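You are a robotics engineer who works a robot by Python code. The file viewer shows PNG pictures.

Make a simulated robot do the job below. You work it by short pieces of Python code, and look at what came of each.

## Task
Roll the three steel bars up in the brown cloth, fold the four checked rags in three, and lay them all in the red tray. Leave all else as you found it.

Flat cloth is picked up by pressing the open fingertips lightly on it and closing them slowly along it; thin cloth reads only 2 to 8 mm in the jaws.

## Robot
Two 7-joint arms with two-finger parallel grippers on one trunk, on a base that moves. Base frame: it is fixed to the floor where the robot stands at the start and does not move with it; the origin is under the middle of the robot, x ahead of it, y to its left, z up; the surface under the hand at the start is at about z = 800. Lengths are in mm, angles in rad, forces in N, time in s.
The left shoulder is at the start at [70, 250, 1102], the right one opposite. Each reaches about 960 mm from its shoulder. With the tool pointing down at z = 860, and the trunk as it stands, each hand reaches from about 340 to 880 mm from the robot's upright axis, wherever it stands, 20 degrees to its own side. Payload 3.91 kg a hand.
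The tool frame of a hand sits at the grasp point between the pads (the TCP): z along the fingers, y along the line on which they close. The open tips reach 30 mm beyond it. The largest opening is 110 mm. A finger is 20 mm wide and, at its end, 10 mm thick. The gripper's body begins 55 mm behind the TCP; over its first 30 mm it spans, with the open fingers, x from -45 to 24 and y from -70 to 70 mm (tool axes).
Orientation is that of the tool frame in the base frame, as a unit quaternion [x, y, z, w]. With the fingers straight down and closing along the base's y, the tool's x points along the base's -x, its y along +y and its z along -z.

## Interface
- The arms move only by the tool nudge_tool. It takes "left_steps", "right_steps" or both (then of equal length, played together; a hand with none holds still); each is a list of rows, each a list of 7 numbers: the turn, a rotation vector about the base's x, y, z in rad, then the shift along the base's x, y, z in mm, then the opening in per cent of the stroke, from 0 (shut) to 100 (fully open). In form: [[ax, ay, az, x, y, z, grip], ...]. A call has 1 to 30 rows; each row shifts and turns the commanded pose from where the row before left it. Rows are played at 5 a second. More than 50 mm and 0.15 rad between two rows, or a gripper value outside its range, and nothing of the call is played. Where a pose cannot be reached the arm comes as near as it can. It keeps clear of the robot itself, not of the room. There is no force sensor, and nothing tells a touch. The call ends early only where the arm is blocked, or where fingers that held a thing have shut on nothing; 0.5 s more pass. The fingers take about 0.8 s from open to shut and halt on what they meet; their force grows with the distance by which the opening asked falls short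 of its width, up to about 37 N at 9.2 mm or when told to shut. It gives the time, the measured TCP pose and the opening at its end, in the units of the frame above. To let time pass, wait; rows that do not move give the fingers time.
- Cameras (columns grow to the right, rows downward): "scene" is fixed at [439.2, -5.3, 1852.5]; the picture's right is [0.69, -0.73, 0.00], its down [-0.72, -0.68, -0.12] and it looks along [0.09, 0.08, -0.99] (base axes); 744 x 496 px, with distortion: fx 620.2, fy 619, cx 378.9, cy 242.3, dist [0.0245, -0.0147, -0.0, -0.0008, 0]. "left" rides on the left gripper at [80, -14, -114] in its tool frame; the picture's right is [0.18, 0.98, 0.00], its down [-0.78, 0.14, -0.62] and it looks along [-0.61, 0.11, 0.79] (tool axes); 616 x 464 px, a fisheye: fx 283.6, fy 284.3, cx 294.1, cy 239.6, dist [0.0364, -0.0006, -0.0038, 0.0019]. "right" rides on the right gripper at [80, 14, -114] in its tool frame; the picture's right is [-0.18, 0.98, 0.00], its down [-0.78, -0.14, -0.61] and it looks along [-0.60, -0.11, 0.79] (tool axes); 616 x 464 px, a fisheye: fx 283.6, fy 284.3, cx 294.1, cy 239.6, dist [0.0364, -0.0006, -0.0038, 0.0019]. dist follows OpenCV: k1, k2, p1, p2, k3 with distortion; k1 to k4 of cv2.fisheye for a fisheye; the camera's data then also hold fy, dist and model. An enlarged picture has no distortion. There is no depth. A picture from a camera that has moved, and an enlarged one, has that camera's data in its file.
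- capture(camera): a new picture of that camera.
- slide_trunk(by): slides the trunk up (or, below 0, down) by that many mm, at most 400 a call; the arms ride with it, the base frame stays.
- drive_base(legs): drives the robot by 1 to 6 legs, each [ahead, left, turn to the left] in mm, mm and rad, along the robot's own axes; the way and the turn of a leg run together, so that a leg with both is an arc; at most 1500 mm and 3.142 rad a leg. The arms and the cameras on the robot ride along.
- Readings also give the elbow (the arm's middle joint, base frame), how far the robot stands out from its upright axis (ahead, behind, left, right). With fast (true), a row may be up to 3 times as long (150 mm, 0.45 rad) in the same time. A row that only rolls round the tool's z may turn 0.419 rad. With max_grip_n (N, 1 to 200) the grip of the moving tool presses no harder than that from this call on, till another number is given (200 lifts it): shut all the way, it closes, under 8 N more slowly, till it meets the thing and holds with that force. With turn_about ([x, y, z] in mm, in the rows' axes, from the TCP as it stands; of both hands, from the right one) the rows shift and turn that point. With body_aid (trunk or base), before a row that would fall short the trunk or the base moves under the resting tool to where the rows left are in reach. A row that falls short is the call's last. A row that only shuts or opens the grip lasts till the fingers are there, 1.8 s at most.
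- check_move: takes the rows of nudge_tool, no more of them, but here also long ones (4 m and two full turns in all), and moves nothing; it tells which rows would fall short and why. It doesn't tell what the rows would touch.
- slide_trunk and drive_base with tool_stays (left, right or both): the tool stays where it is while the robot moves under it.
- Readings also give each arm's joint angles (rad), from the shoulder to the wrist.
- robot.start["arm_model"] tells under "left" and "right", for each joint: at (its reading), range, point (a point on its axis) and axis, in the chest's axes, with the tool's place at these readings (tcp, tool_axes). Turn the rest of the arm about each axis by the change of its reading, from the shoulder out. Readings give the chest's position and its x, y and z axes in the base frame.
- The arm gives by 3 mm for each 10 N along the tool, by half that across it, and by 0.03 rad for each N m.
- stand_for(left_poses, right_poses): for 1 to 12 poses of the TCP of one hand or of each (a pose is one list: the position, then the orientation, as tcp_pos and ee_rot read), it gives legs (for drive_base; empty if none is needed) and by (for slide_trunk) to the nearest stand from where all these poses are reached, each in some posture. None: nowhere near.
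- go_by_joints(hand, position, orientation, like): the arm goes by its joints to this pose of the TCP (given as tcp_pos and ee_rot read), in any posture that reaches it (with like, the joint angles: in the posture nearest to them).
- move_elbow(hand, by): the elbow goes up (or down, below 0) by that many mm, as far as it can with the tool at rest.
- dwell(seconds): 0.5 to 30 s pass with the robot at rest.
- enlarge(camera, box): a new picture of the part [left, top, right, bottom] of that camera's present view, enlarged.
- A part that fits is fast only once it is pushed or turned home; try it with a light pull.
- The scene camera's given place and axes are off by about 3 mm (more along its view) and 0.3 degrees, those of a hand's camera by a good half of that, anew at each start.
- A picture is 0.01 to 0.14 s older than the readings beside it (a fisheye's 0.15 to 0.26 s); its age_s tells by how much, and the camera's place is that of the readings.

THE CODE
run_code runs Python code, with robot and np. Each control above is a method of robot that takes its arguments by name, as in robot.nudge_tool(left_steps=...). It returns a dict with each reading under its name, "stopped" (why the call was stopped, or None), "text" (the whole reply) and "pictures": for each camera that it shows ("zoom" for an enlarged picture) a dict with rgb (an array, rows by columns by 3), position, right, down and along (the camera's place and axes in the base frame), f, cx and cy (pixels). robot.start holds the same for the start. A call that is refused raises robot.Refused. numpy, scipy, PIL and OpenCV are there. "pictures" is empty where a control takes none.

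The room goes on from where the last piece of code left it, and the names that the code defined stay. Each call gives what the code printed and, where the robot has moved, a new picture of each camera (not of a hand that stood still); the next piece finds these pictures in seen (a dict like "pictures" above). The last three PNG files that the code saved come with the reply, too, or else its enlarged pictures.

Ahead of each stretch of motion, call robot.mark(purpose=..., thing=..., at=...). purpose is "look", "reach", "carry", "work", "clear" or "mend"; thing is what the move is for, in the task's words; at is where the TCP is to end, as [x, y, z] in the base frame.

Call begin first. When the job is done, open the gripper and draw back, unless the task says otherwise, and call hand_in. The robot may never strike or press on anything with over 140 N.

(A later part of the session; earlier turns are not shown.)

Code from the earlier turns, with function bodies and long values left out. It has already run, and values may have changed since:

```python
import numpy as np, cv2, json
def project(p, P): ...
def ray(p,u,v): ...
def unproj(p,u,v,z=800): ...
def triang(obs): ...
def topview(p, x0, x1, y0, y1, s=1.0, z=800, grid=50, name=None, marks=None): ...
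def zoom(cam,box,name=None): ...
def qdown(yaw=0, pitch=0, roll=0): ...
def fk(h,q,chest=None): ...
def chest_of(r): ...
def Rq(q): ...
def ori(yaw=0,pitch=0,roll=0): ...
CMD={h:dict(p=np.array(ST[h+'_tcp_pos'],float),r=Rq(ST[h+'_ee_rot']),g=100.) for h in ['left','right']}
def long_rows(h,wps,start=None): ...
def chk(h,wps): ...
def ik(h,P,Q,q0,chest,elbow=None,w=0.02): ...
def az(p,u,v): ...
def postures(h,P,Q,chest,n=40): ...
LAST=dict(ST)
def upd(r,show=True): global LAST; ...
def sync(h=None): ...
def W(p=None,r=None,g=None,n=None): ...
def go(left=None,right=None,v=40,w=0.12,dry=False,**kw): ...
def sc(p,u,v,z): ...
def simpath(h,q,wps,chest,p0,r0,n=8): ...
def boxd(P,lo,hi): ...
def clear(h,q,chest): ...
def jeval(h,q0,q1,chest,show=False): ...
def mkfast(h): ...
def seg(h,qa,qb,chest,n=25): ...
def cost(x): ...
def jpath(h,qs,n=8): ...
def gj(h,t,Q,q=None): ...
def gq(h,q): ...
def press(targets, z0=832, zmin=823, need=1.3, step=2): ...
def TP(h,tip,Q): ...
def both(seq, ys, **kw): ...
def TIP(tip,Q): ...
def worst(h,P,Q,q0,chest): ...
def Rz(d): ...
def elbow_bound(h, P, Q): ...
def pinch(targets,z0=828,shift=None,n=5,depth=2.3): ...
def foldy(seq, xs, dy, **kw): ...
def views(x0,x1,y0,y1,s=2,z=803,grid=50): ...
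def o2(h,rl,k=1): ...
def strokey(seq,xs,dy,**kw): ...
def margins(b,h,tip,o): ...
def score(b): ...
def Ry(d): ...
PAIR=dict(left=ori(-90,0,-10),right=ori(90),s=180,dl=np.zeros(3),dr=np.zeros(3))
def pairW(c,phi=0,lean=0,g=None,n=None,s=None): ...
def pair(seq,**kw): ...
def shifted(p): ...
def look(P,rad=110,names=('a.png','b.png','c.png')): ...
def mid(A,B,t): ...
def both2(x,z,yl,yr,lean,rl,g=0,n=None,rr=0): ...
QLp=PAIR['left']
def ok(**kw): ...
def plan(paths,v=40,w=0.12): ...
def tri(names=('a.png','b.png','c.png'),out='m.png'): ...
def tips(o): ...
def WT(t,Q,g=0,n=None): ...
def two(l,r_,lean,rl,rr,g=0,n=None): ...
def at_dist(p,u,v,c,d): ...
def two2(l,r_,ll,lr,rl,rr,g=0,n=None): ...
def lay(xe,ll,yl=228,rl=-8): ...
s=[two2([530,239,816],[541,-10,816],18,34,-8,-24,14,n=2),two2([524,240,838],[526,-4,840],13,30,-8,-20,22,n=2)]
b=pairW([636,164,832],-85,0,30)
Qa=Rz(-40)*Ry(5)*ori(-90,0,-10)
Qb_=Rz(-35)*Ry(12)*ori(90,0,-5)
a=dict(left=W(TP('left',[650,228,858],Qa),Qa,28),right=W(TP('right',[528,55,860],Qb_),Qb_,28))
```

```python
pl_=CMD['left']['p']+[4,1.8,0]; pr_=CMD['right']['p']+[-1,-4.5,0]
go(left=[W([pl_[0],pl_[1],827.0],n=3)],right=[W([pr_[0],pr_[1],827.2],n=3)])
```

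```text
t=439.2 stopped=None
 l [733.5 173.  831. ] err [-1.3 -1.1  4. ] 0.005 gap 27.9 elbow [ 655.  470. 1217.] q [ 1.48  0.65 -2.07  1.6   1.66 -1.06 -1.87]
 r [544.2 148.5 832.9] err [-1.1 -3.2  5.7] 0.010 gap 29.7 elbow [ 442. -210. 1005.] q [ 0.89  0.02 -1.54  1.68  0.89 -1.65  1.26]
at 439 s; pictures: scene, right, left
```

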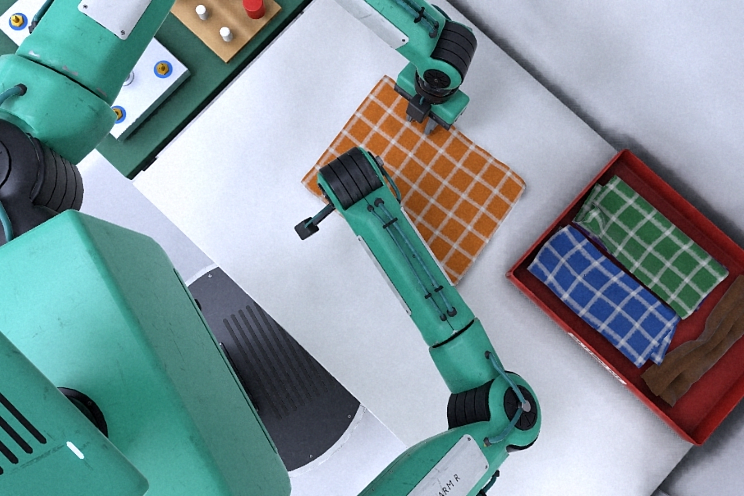

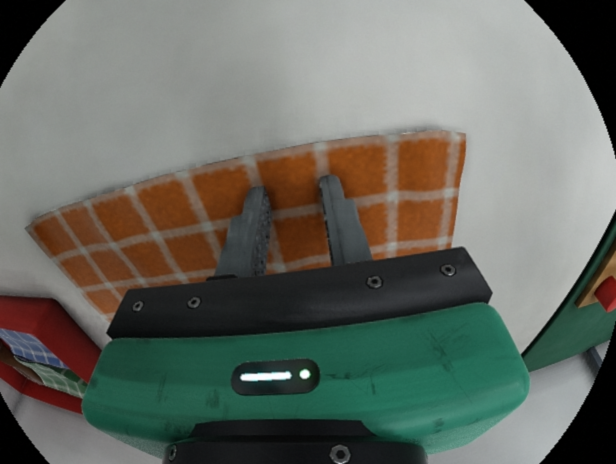

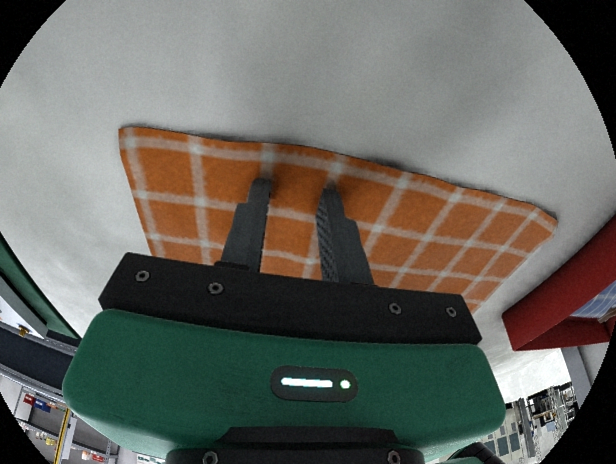

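```python
r=go(left=[W(None,None,4,n=3),W(None,None,0,n=1)],right=[W(None,None,4,n=3),W(None,None,0,n=1)])
tl=CMD['left']['p']+CMD['left']['r'].apply([0,0,30]); tr=CMD['right']['p']+CMD['right']['r'].apply([0,0,30]); print(tl,tr,np.linalg.norm((tl-tr)[:2]),np.degrees(np.arctan2(*(tl-tr)[[1,0]]))-90)
```

```text
t=441.1 stopped=None
 l [733.6 173.1 831.1] err [-1.2 -1.   4.1] 0.006 gap 2.1 elbow [ 656.  469. 1221.] q [ 1.48  0.64 -2.09  1.6   1.66 -1.04 -1.87]
 r [544.9 148.2 832.7] err [-0.4 -3.5  5.5] 0.009 gap 2.1 elbow [ 442. -210. 1007.] q [ 0.89  0.02 -1.54  1.68  0.89 -1.64  1.26]
[729.65752283 173.64401685 797.45576741] [545.34247717 151.65598315 797.2       ] 185.62195366151306 -83.19699781378439
at 441 s; pictures: scene, right, left
```

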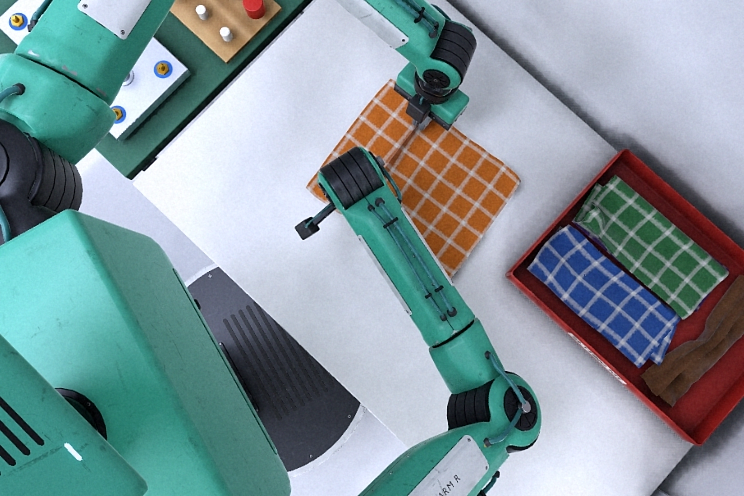

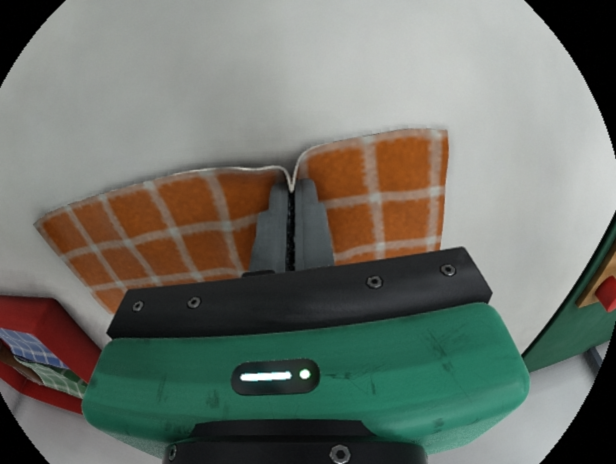

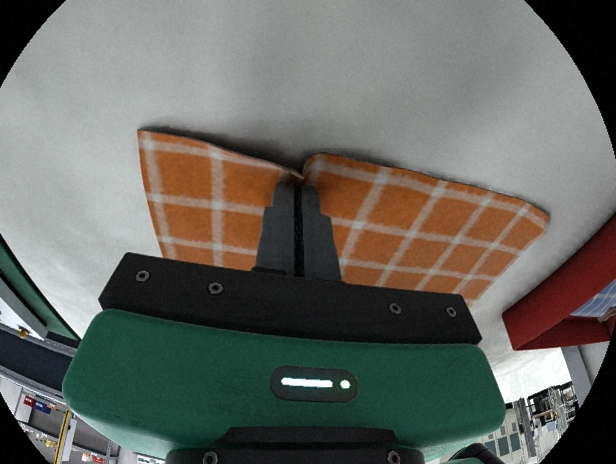

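```python
PAIR['s']=184; PAIR['dl']=np.array([0,0,-0.8])
xe=674; yc=-251
carry=[pairW([638,145,880],-83,0,0,s=185.5),pairW([635,90,1030],-70,0,0,s=185),pairW([635,10,1085],-40,4,0),pairW([655,-140,1088],-10,10,0),pairW([xe,yc,1052],0,15,0)]
fold=[pairW([676,yc,1024],0,16,0),pairW([703,yc,1003],0,19,0),pairW([745,yc,961],0,25,0),pairW([788,yc,921],0,33,0),pairW([790,yc,901],0,35,0),pairW([739,yc,862],0,31,0),pairW([688,yc,827],0,28,0),pairW([678,yc,823],0,30,0)]
o=pair(carry+fold,v=45,w=0.14,dry=True)
robot.mark(purpose='carry',thing='orange checked rag',at=[xe-8,yc-92,1081])
r=pair(carry,v=33,w=0.10)
Z=look([xe,yc,900],rad=190)
```

```text
rows 31 check: every row is in reach
t=446.6 stopped=None
 l [ 664.3 -157.6 1080.2] err [-2.1 -3.8  1.5] 0.004 gap 2.1 elbow [ 633.  225. 1400.] q [ 1.95  0.01 -2.    1.58  1.66 -1.04  0.24]
 r [ 665.2 -349.6 1081.6] err [-1.  -6.6  1.7] 0.008 gap 2.1 elbow [ 282. -511. 1230.] q [ 1.43  0.97 -1.36  1.78  1.39 -1.45 -1.05]
at 447 s; pictures: scene, right, left, a.png, b.png, c.png
```

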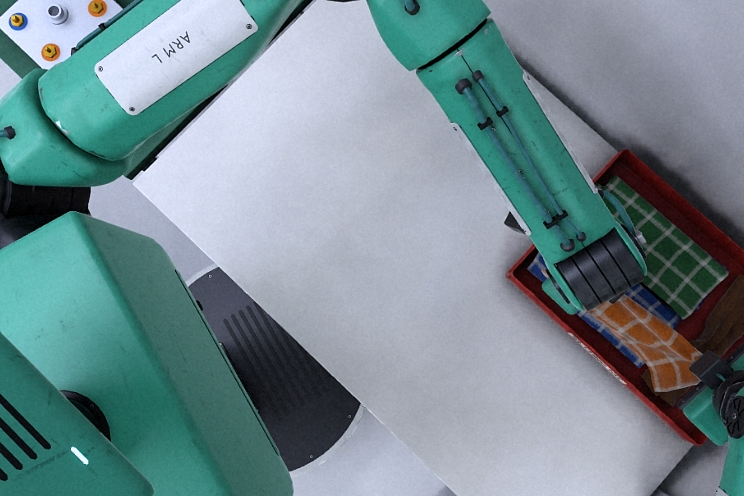

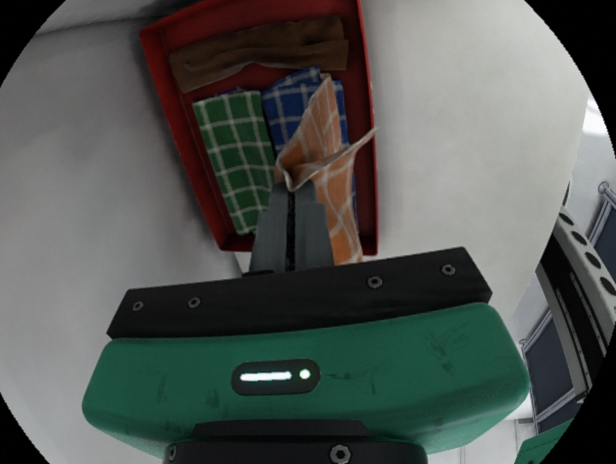

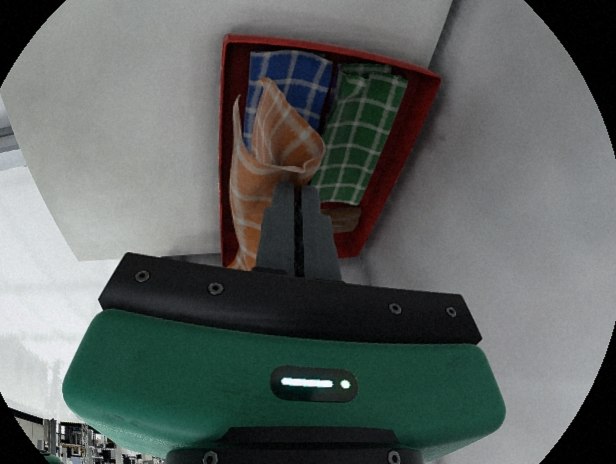

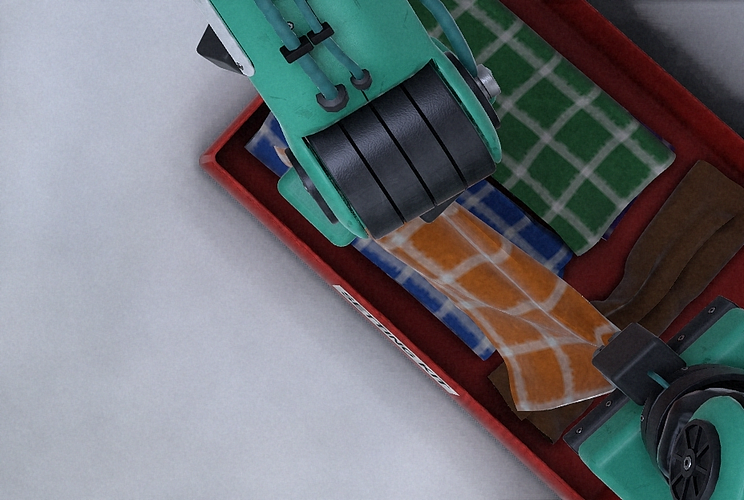

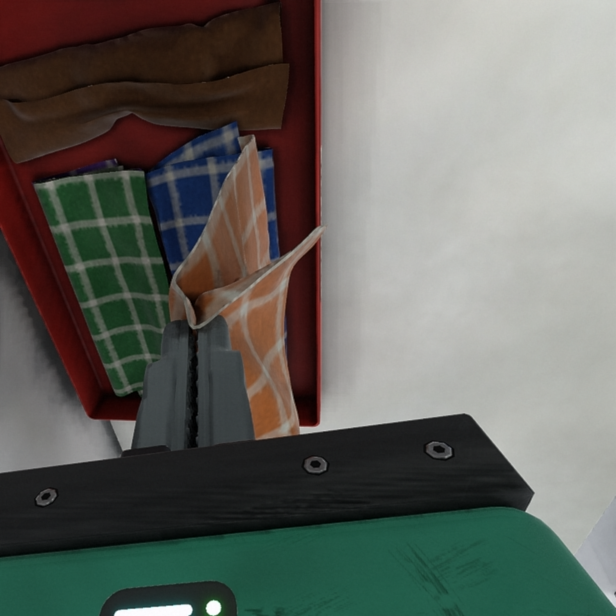

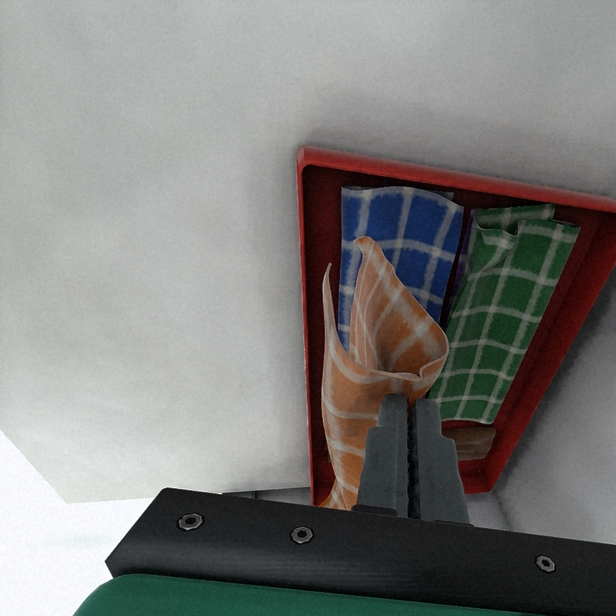

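```python
S,Rr_,Lz=Z['scene'],Z['right'],Z['left']
tl=np.array(LAST['left_tcp_pos'])+Rq(LAST['left_ee_rot']).apply([0,0,30]); tr=np.array(LAST['right_tcp_pos'])+Rq(LAST['right_ee_rot']).apply([0,0,30])
print(tl,tr)
print('flapR',triang([(S,517,411),(Rr_,323,229)]),at_dist(Rr_,323,229,tr,97))
print('flapL',at_dist(Lz,329,264,tl,97))
print('botR',at_dist(Rr_,250,137,tr,211),'botL',at_dist(Lz,362,238,tl,211))
print('flap mid',[unproj(S,u,v,962).round() for u,v in[(500,355),(465,305),(400,255)]])
print('blue',[unproj(S,u,v,810).round() for u,v in[(484,360),(355,248),(247,146),(572,255),(490,182)]])
```

```text
[ 671.86287499 -162.88860757 1051.65471051] [ 672.90066059 -349.40059246 1052.60586157]
flapR (array([ 624.95675721, -358.98439829,  956.64360923]), [array([ 1.1, -2.2]), array([ 2.9, -1.2])]) [array([ 626., -362.,  969.]), array([ 623., -407., 1113.])]
flapL [array([ 645., -136.,  963.]), array([ 632.,  -86., 1095.])]
botR [array([ 679., -393.,  846.]), array([ 613., -435., 1236.])] botL [array([ 682., -159.,  841.]), array([ 617.,  -44., 1217.])]
flap mid [array([ 642., -326.,  962.]), array([ 651., -288.,  962.]), array([ 647., -235.,  962.])]
blue [array([ 667., -374.,  810.]), array([ 663., -245.,  810.]), array([ 665., -131.,  810.]), array([ 775., -372.,  810.]), array([ 774., -288.,  810.])]
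at 447 s; pictures: none, as the robot has not moved
```

```python
yc=-248
fold=[pairW([672,yc,1024],0,16,0),pairW([700,yc,1003],0,19,0),pairW([744,yc,961],2,25,0),pairW([787,yc,921],5,33,0),pairW([790,yc,901],5,35,0),pairW([738,yc,862],3,31,0),pairW([686,yc,828],0,28,0)]
robot.mark(purpose='work',thing='orange checked rag',at=[672,yc-92,855])
r=pair(fold,v=22)
Z=look([725,yc,820],rad=170)
topview(Z['scene'],620,820,-420,-100,3,z=818,grid=20,name='a.png')
z2=zoom('right',[160,85,340,215],'b.png'); z3=zoom('left',[240,110,440,260],'c.png')
```

```text
t=451.4 stopped=None
 l [ 670.  -153.2  853.8] err [-2.1 -2.4  1.5] 0.004 gap 2.1 elbow [ 643.  183. 1229.] q [ 1.52 -0.09 -2.17  1.47  0.96 -1.02  0.58]
 r [ 670.9 -345.   856. ] err [-1.  -5.   2.6] 0.007 gap 2.1 elbow [ 258. -497. 1130.] q [ 1.01  0.95 -1.43  1.7   0.92 -0.89 -0.94]
at 452 s; pictures: scene, right, left, a.png, b.png, c.png
```

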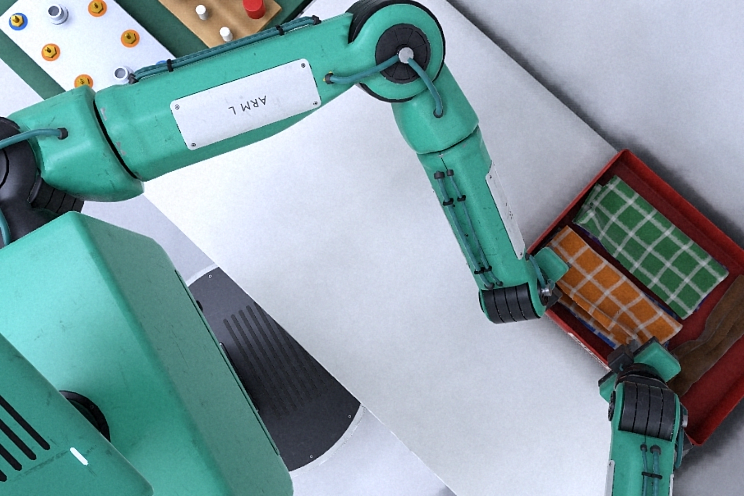

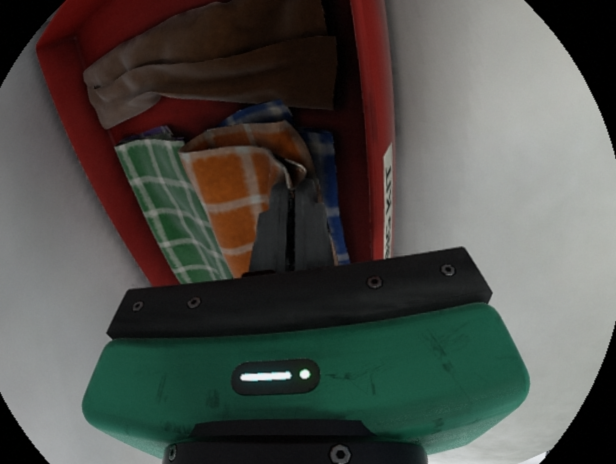

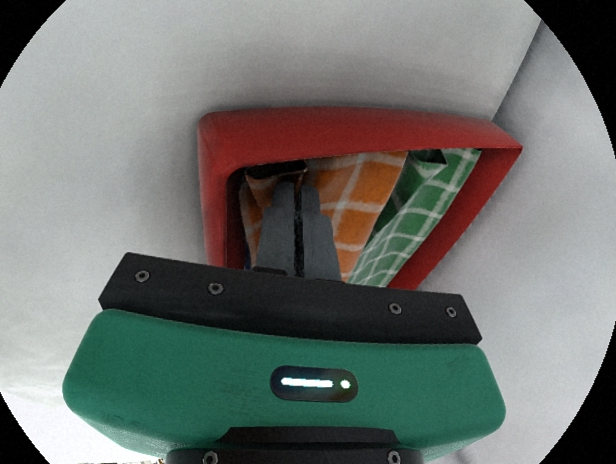

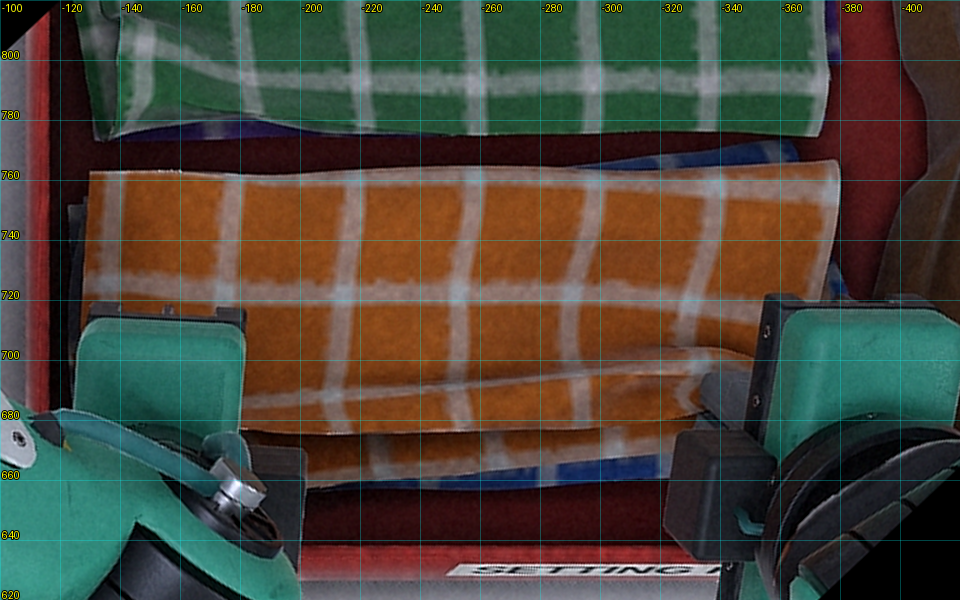

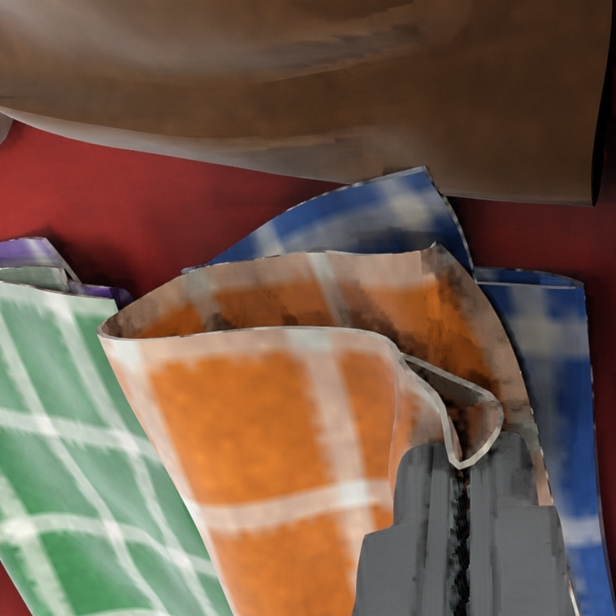

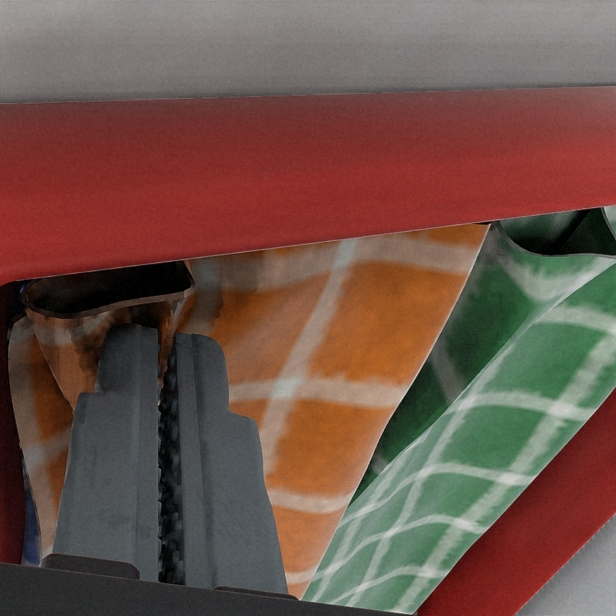

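```python
pair([pairW([671,yc,823],0,31,0,n=2)])
robot.mark(purpose='clear',thing='orange checked rag',at=[640,-338,935])
pair([pairW([671,yc,823],0,31,14,n=2),pairW([663,yc,846],0,28,22,n=2),pairW([655,yc+6,905],0,18,24,n=2)])
Z=look([760,yc,820],rad=190)
topview(Z['scene'],620,940,-420,-100,3,z=818,grid=20,name='a.png')
```

```text
t=452.4 stopped=None
 l [ 654.8 -153.8  848.5] err [-1. -3.  2.] 0.004 gap 2.1 elbow [ 640.  177. 1220.] q [ 1.5  -0.11 -2.17  1.49  0.88 -1.08  0.64]
 r [ 654.8 -344.6  850.3] err [-0.7 -4.6  2.7] 0.008 gap 2.1 elbow [ 240. -504. 1131.] q [ 0.99  0.99 -1.45  1.76  0.83 -0.83 -0.87]
t=456.1 stopped=None
 l [ 644.8 -145.1  932.3] err [-1.1 -0.3  1. ] 0.004 gap 24.6 elbow [ 657.  218. 1270.] q [ 1.62  0.   -2.01  1.6   1.21 -1.08  0.44]
 r [ 646.4 -337.8  934.5] err [ 0.7 -3.8  2.1] 0.006 gap 22.5 elbow [ 261. -509. 1171.] q [ 1.18  0.99 -1.43  1.81  1.15 -1.17 -0.98]
at 456 s; pictures: scene, right, left, b.png, c.png, a.png
```

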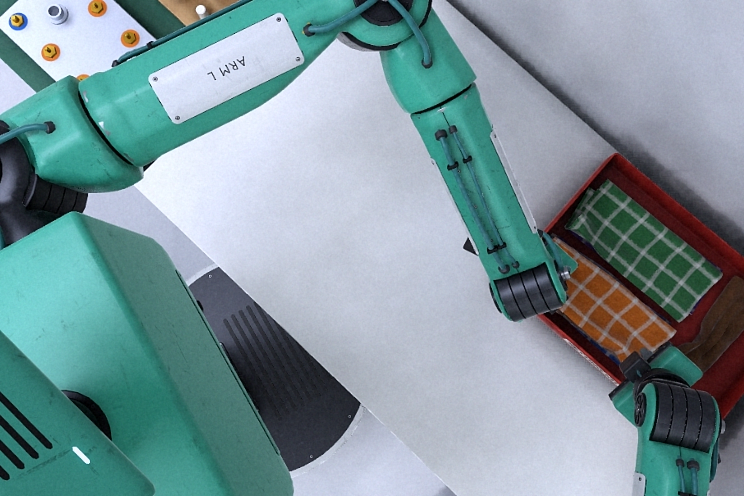

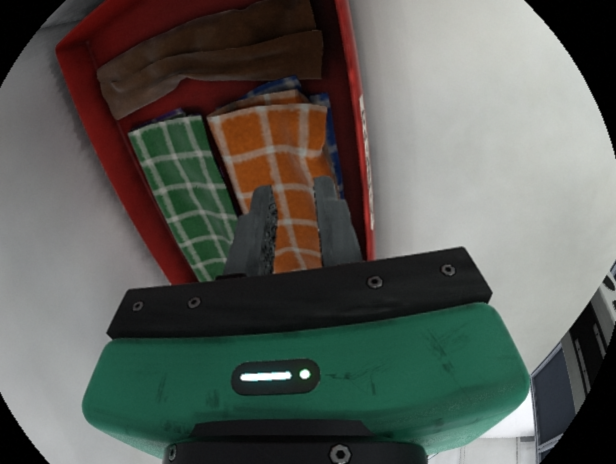

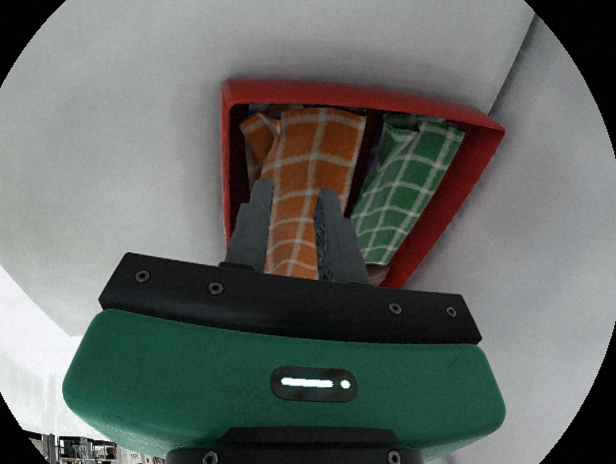

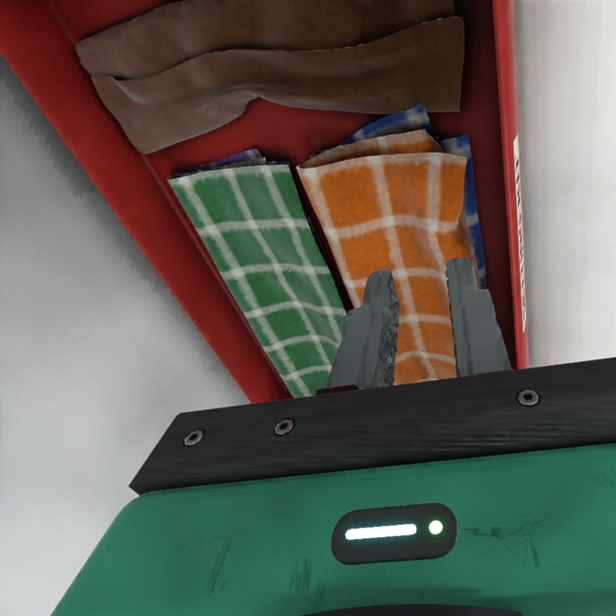

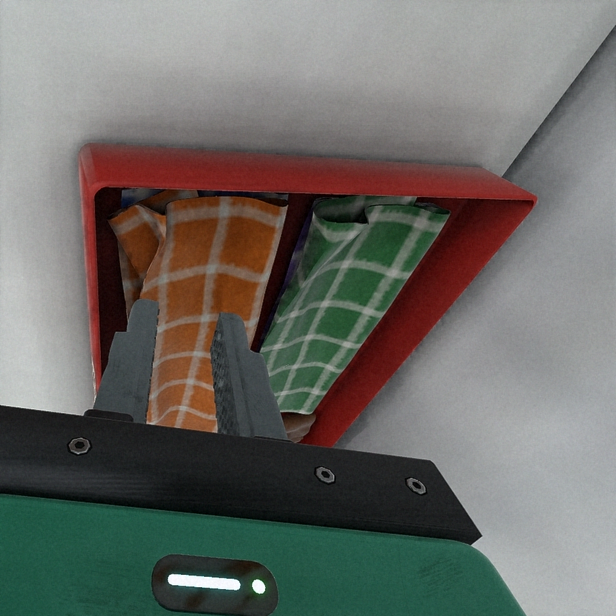

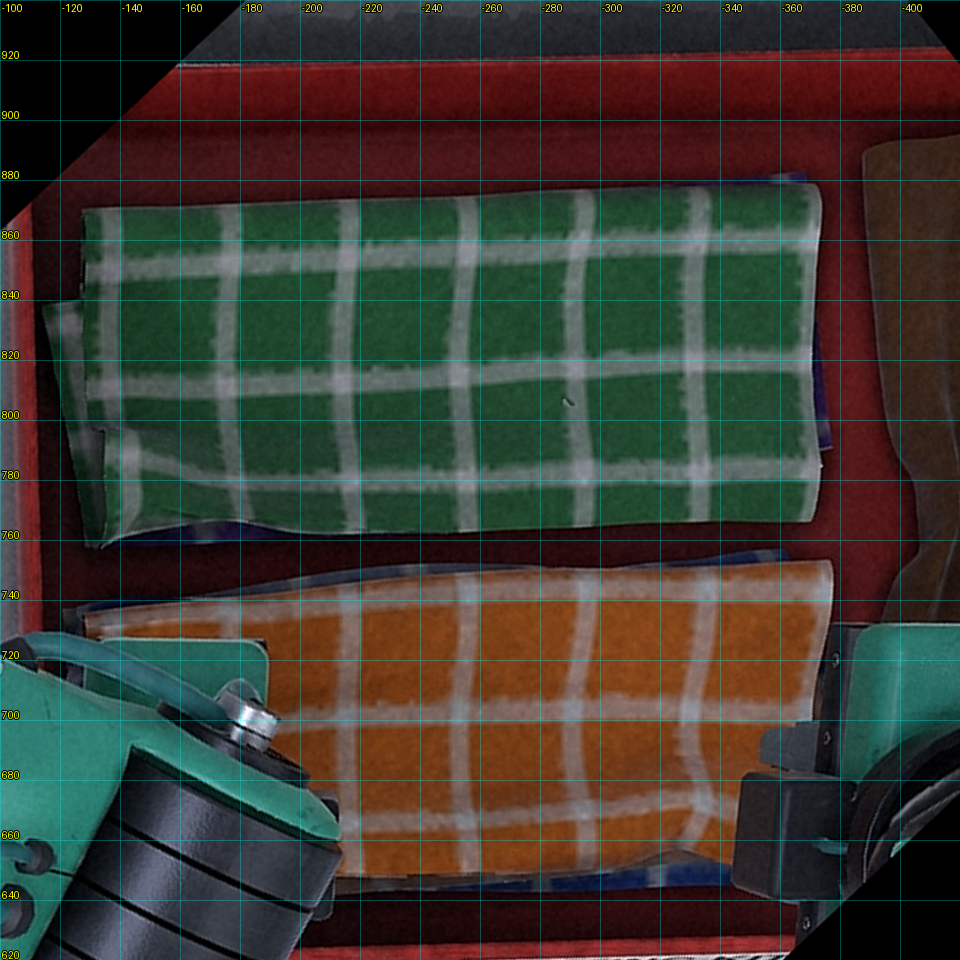

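```python
za=zoom('left',[225,90,325,200],'a.png')
zb=zoom('left',[360,95,470,195],'b.png')
zc=zoom('scene',[555,170,645,260],'c.png')
```

```text
at 456 s; pictures: a.png, b.png, c.png
```

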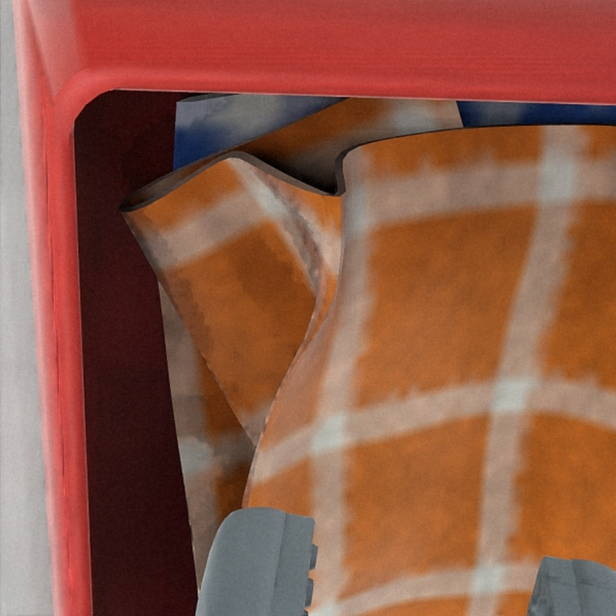

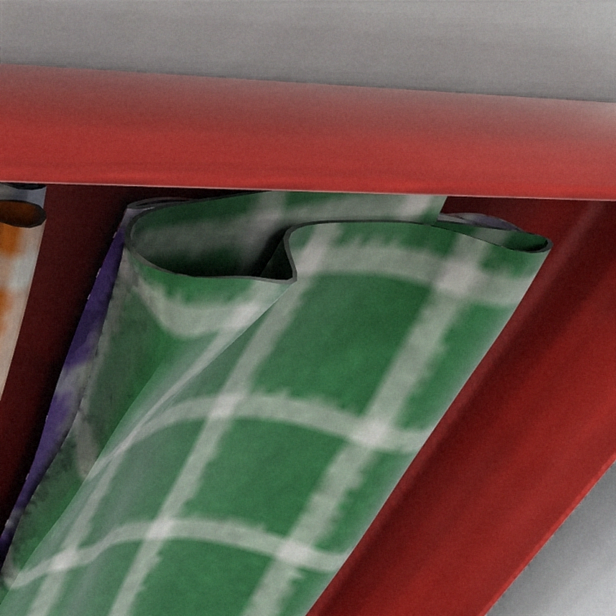

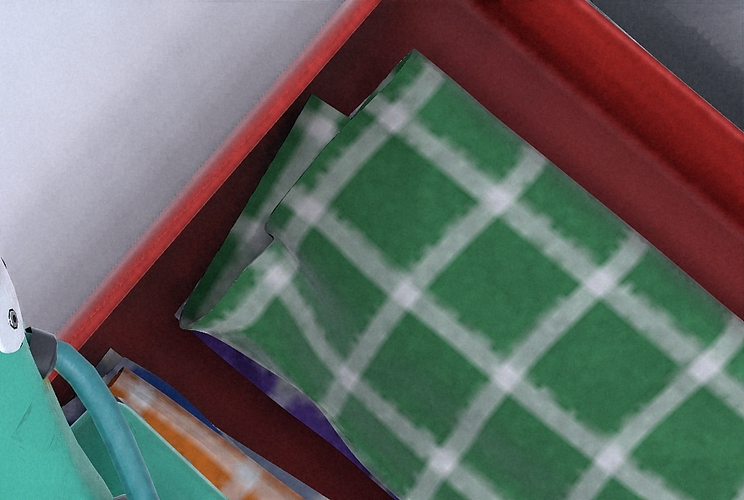

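```python
zcs=shifted(zc)
for n,a in {'hoodtop':[(zcs,272,236),(zb,297,281)],'x':[(zcs,280,272),(zb,195,320)],'near':[(zcs,183,327),(zb,127,230)],'x2':[(zcs,305,208),(zb,305,262)],'far':[(zcs,415,50),(zb,552,246)],'x3':[(zcs,348,378),(zb,125,450)],'x4':[(zcs,406,296),(zb,232,405)],'flap':[(zcs,315,96),(zb,450,190)]}.items():
    t=triang(a); print(n,t[0].round(1),t[1])
ps=shifted(robot.capture(camera='scene')['pictures']['scene'])
S0s=robot.start['pictures']['scene'] if 'pictures' in robot.start else None
a_=topview(shifted(S0s),590,970,-540,-70,2,z=842,grid=20,name='a.png'); b_=topview(ps,590,970,-540,-70,2,z=842,grid=20,name='b.png')
```

```text
hoodtop [ 788.1 -131.3  841.8] [array([-0.1, -0.7]), array([-0.6,  0.4])]
x [ 784.8 -145.1  826.6] [array([ 2.9, 10.8]), array([ 14. , -11.9])]
near [ 754.9 -130.7  826.7] [array([-1.3, -4.9]), array([-6.1,  5.6])]
x2 [ 808.1 -135.8  822.3] [array([0.5, 0.8]), array([ 1.4, -1.5])]
far [ 865.  -126.5  830.4] [array([-0.6, -1.3]), array([-1.5,  1.3])]
x3 [ 774.8 -176.6  833. ] [array([-0.3, -2.8]), array([-3. ,  1.9])]
x4 [ 810.7 -174.   820.2] [array([-1.6, -6.8]), array([-7.5,  5.7])]
flap [ 835.6 -116.9  823.2] [array([3.6, 5.7]), array([ 8.3, -9.5])]
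at 456 s; pictures: a.png, b.png
```

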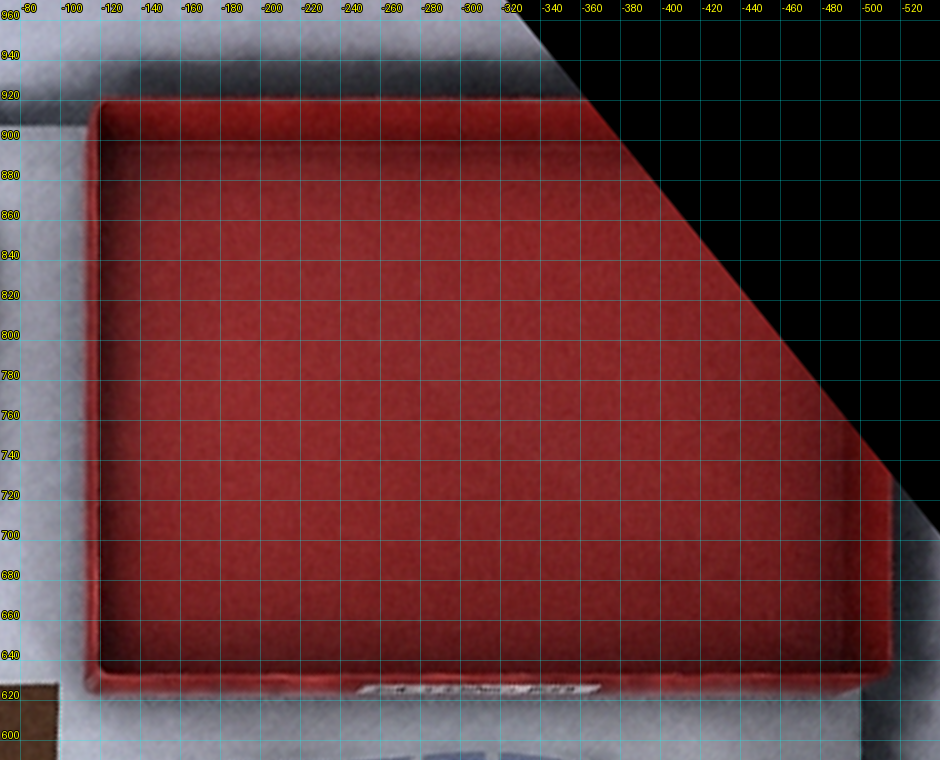

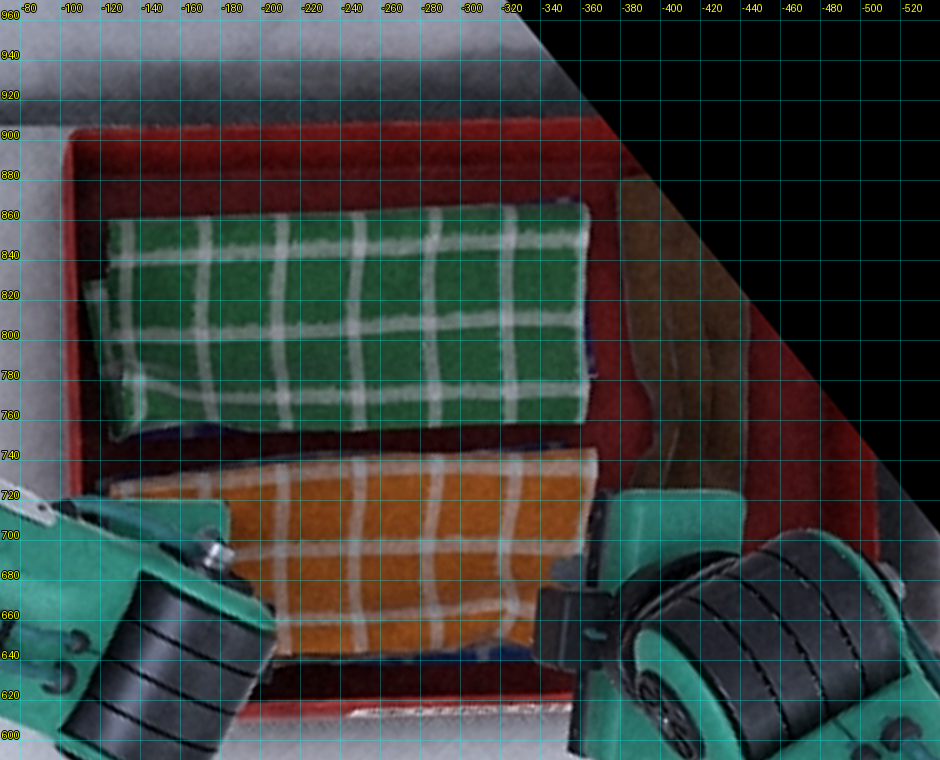

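```python
za=zoom('right',[195,65,345,165],'a.png')
zb=zoom('right',[120,95,220,165],'b.png')
zc=zoom('right',[85,0,335,130],'c.png')
```

```text
at 456 s; pictures: a.png, b.png, c.png
```

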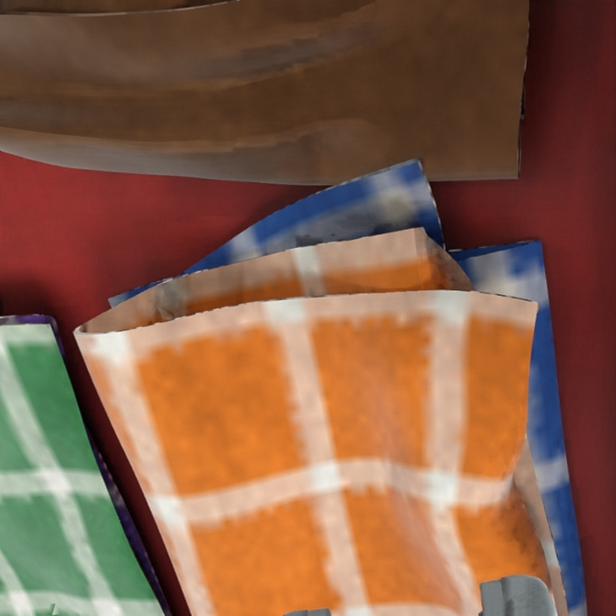

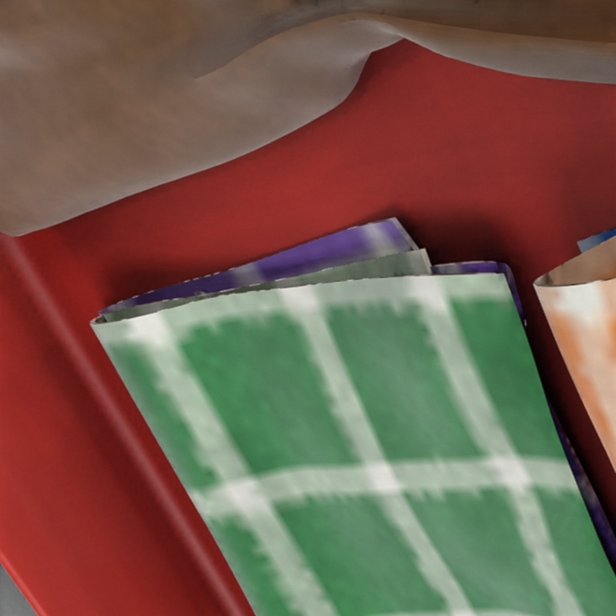

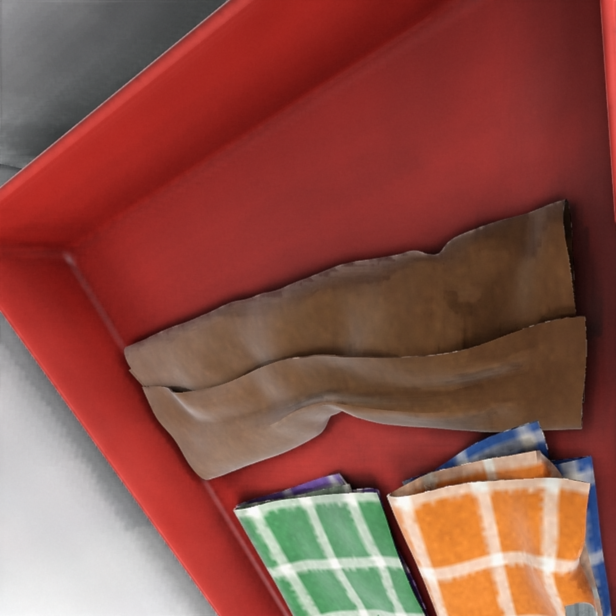

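```python
zl0=zoom('left',[225,90,325,200])
Qp=Ry(10)*QLp
robot.mark(purpose='mend',thing='green checked rag',at=[771,-134,846])
r=go(left=[W(TP('left',[735,-143,895],Qp),Qp,8),W(TP('left',[789,-139,862],Qp),Qp,0)],right=[WT([620,-300,950],Ry(12)*ori(90),40),WT([575,-250,975],Ry(8)*ori(90),60)],v=30)
zs_=shifted(zoom('scene',[510,215,600,300],'a.png'))
zl1=zoom('left',[110,110,260,260],'b.png')
zl2=zoom('left',[235,110,385,260],'c.png')
```

```text
t=457.8 stopped=None
 l [ 782.4 -133.9  890.6] err [-1.5 -0.1  0.5] 0.004 gap 0.0 elbow [ 660.  236. 1212.] q [ 1.47  0.05 -1.93  1.14  1.47 -0.99 -0.14]
 r [ 570.6 -254.4 1007.7] err [-0.2 -4.4  3. ] 0.009 gap 59.4 elbow [ 274. -509. 1193.] q [ 1.28  0.97 -1.39  2.09  1.3  -1.5  -0.75]
at 458 s; pictures: scene, right, left, a.png, b.png, c.png
```

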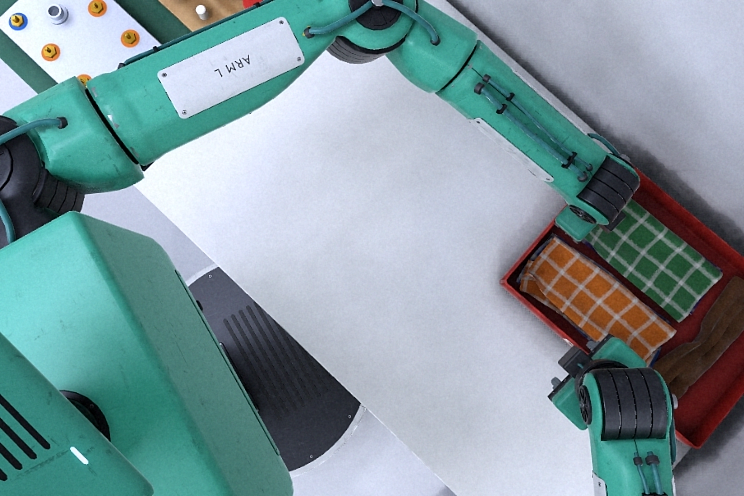

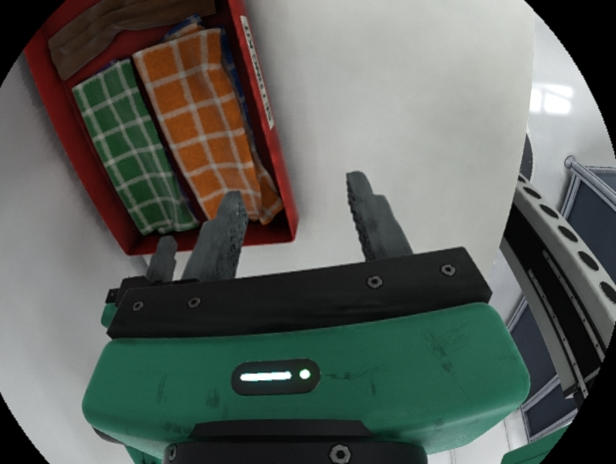

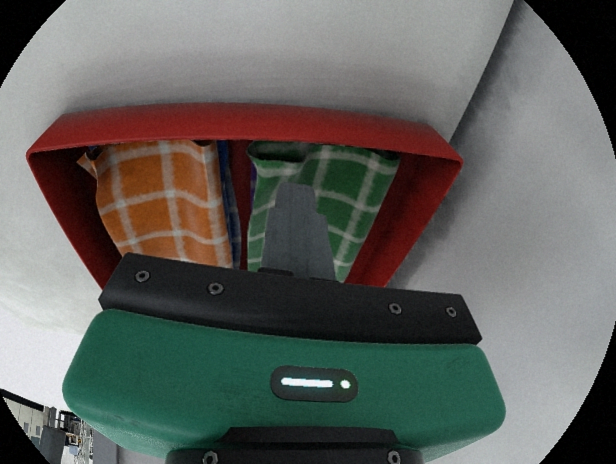

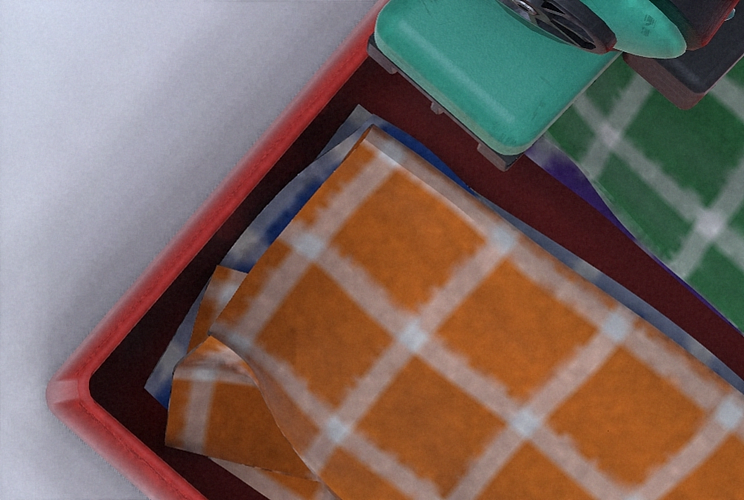

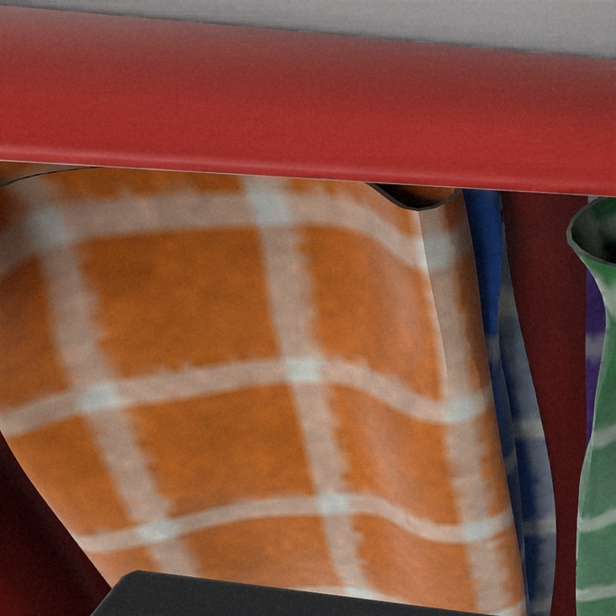

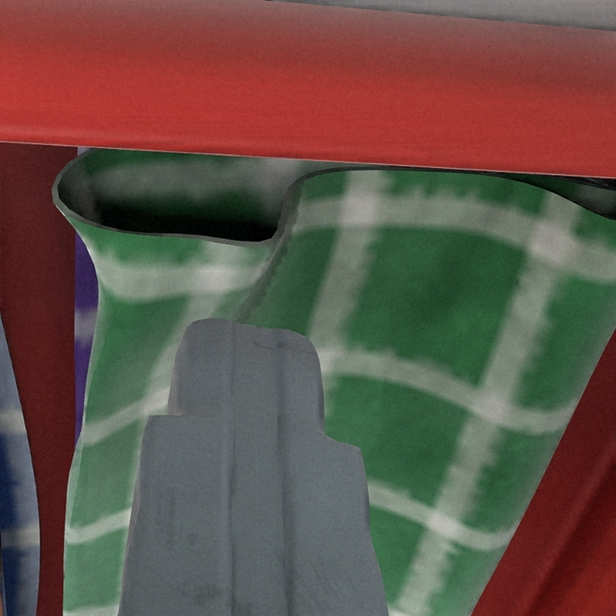

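```python
r=go(left=[W(TP('left',[788,-139,842],Qp),Qp,0,n=1),W(TP('left',[775,-139,816],Qp),Qp,0,n=3),W(TP('left',[768,-139,815],Qp),Qp,0,n=1)],v=15)
r=go(left=[W(TP('left',[762,-139,850],Qp),Qp,0,n=2),W(TP('left',[735,-138,875],Qp),Qp,14,n=1)],v=25)
zl2=zoom('left',[250,100,450,260],'b.png')
zs2=zoom('scene',[510,170,650,300],'a.png')
```

```text
t=459.3 stopped=None
 l [ 761.9 -133.8  843.9] err [-1.  -0.   0.8] 0.004 gap 0.0 elbow [ 655.  230. 1188.] q [ 1.41  0.04 -1.98  1.15  1.41 -0.93 -0.08]
 r [ 570.9 -253.8 1007.5] err [ 0.1 -3.8  2.8] 0.009 gap 59.4 elbow [ 275. -509. 1192.] q [ 1.28  0.97 -1.39  2.09  1.3  -1.5  -0.75]
t=460.6 stopped=None
 l [ 728.9 -132.8  903.1] err [-1. -0.  0.] 0.002 gap 14.1 elbow [ 664.  244. 1232.] q [ 1.52  0.08 -1.96  1.34  1.41 -1.    0.06]
 r [ 571.  -253.7 1007.4] err [ 0.2 -3.7  2.7] 0.009 gap 59.4 elbow [ 275. -509. 1193.] q [ 1.28  0.97 -1.39  2.09  1.3  -1.5  -0.75]
at 461 s; pictures: scene, left, b.png, a.png
```

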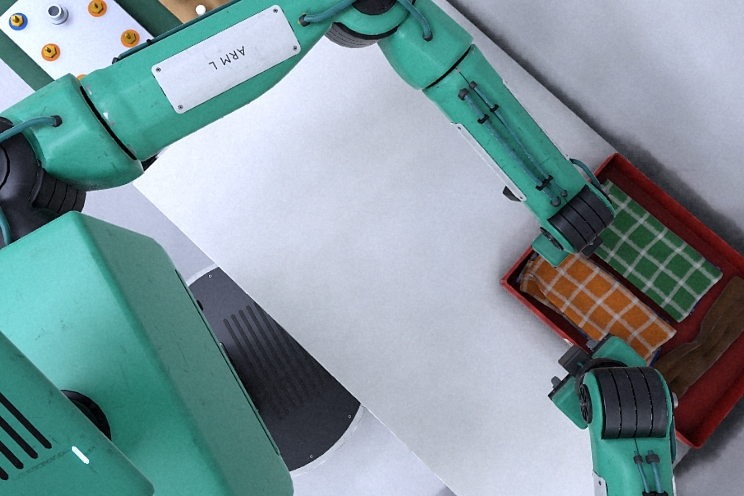

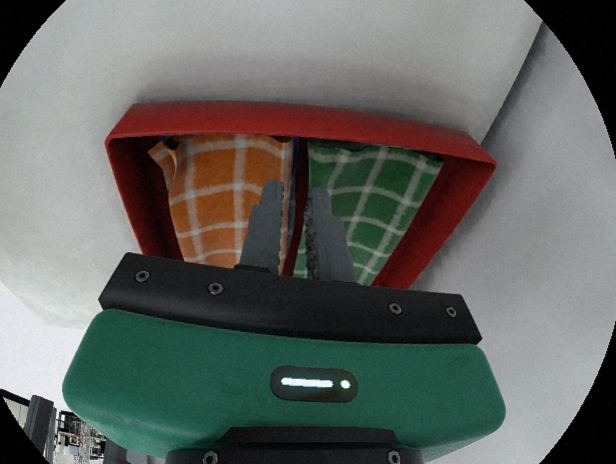

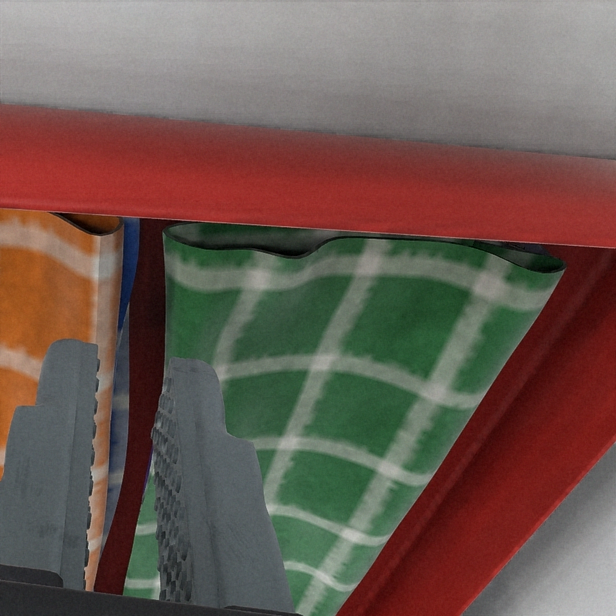

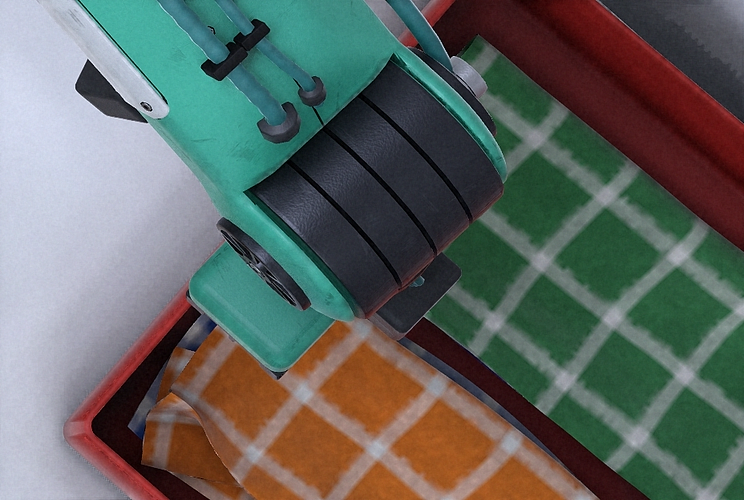

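```python
for n,a in {'fin':[(zs_,210,335),(zl0,338,193)],'valley':[(zs_,175,372),(zl0,232,154)],'bulge':[(zs_,165,446),(zl0,121,208)],'flapc':[(zs_,217,267),(zl0,457,101)],'x1':[(zs_,305,243),(zl0,556,178)],'x2':[(zs_,338,428),(zl0,325,432)],'x3':[(zs_,412,340),(zl0,512,395)],'fin2':[(zs_,255,375),(zl0,325,310)]}.items():
    t=triang(a); print(n,t[0].round(1),t[1])
p=robot.capture(camera='scene')['pictures']['scene']
zs3=shifted(zoom('scene',[505,225,690,375]))
topview(zs3,600,780,-400,-95,3.5,z=822,grid=20,name='a.png')
zr3=zoom('right',[185,140,305,245],'b.png')
zr4=zoom('right',[130,15,290,175],'c.png')
```

```text
fin [ 654.7 -130.7  842.8] [array([ 3.2, -6.6]), array([-14.4,   2.2])]
valley [ 643.5 -132.8  827.3] [array([ 4.1, -5.6]), array([-13.4,  -0.5])]
bulge [ 629.2 -146.6  814.9] [array([ 7.3, -6.7]), array([-18.7,  -4. ])]
flapc [ 670.6 -119.5  839.7] [array([ 1.5, -6.9]), array([-13.3,   5.7])]
x1 [ 695.2 -134.9  826.3] [array([ 0.4, -4.3]), array([-6.8,  3.6])]
x2 [ 661.8 -175.6  831.8] [array([ 3. , -5.3]), array([-9.9,  0.9])]
x3 [ 697.4 -175.1  823.1] [array([ 2.4, -8.7]), array([-13.5,   4.5])]
fin2 [ 654.7 -147.1  843.9] [array([ 3.6, -6.5]), array([-13.8,   1.4])]
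at 461 s; pictures: a.png, b.png, c.png
```

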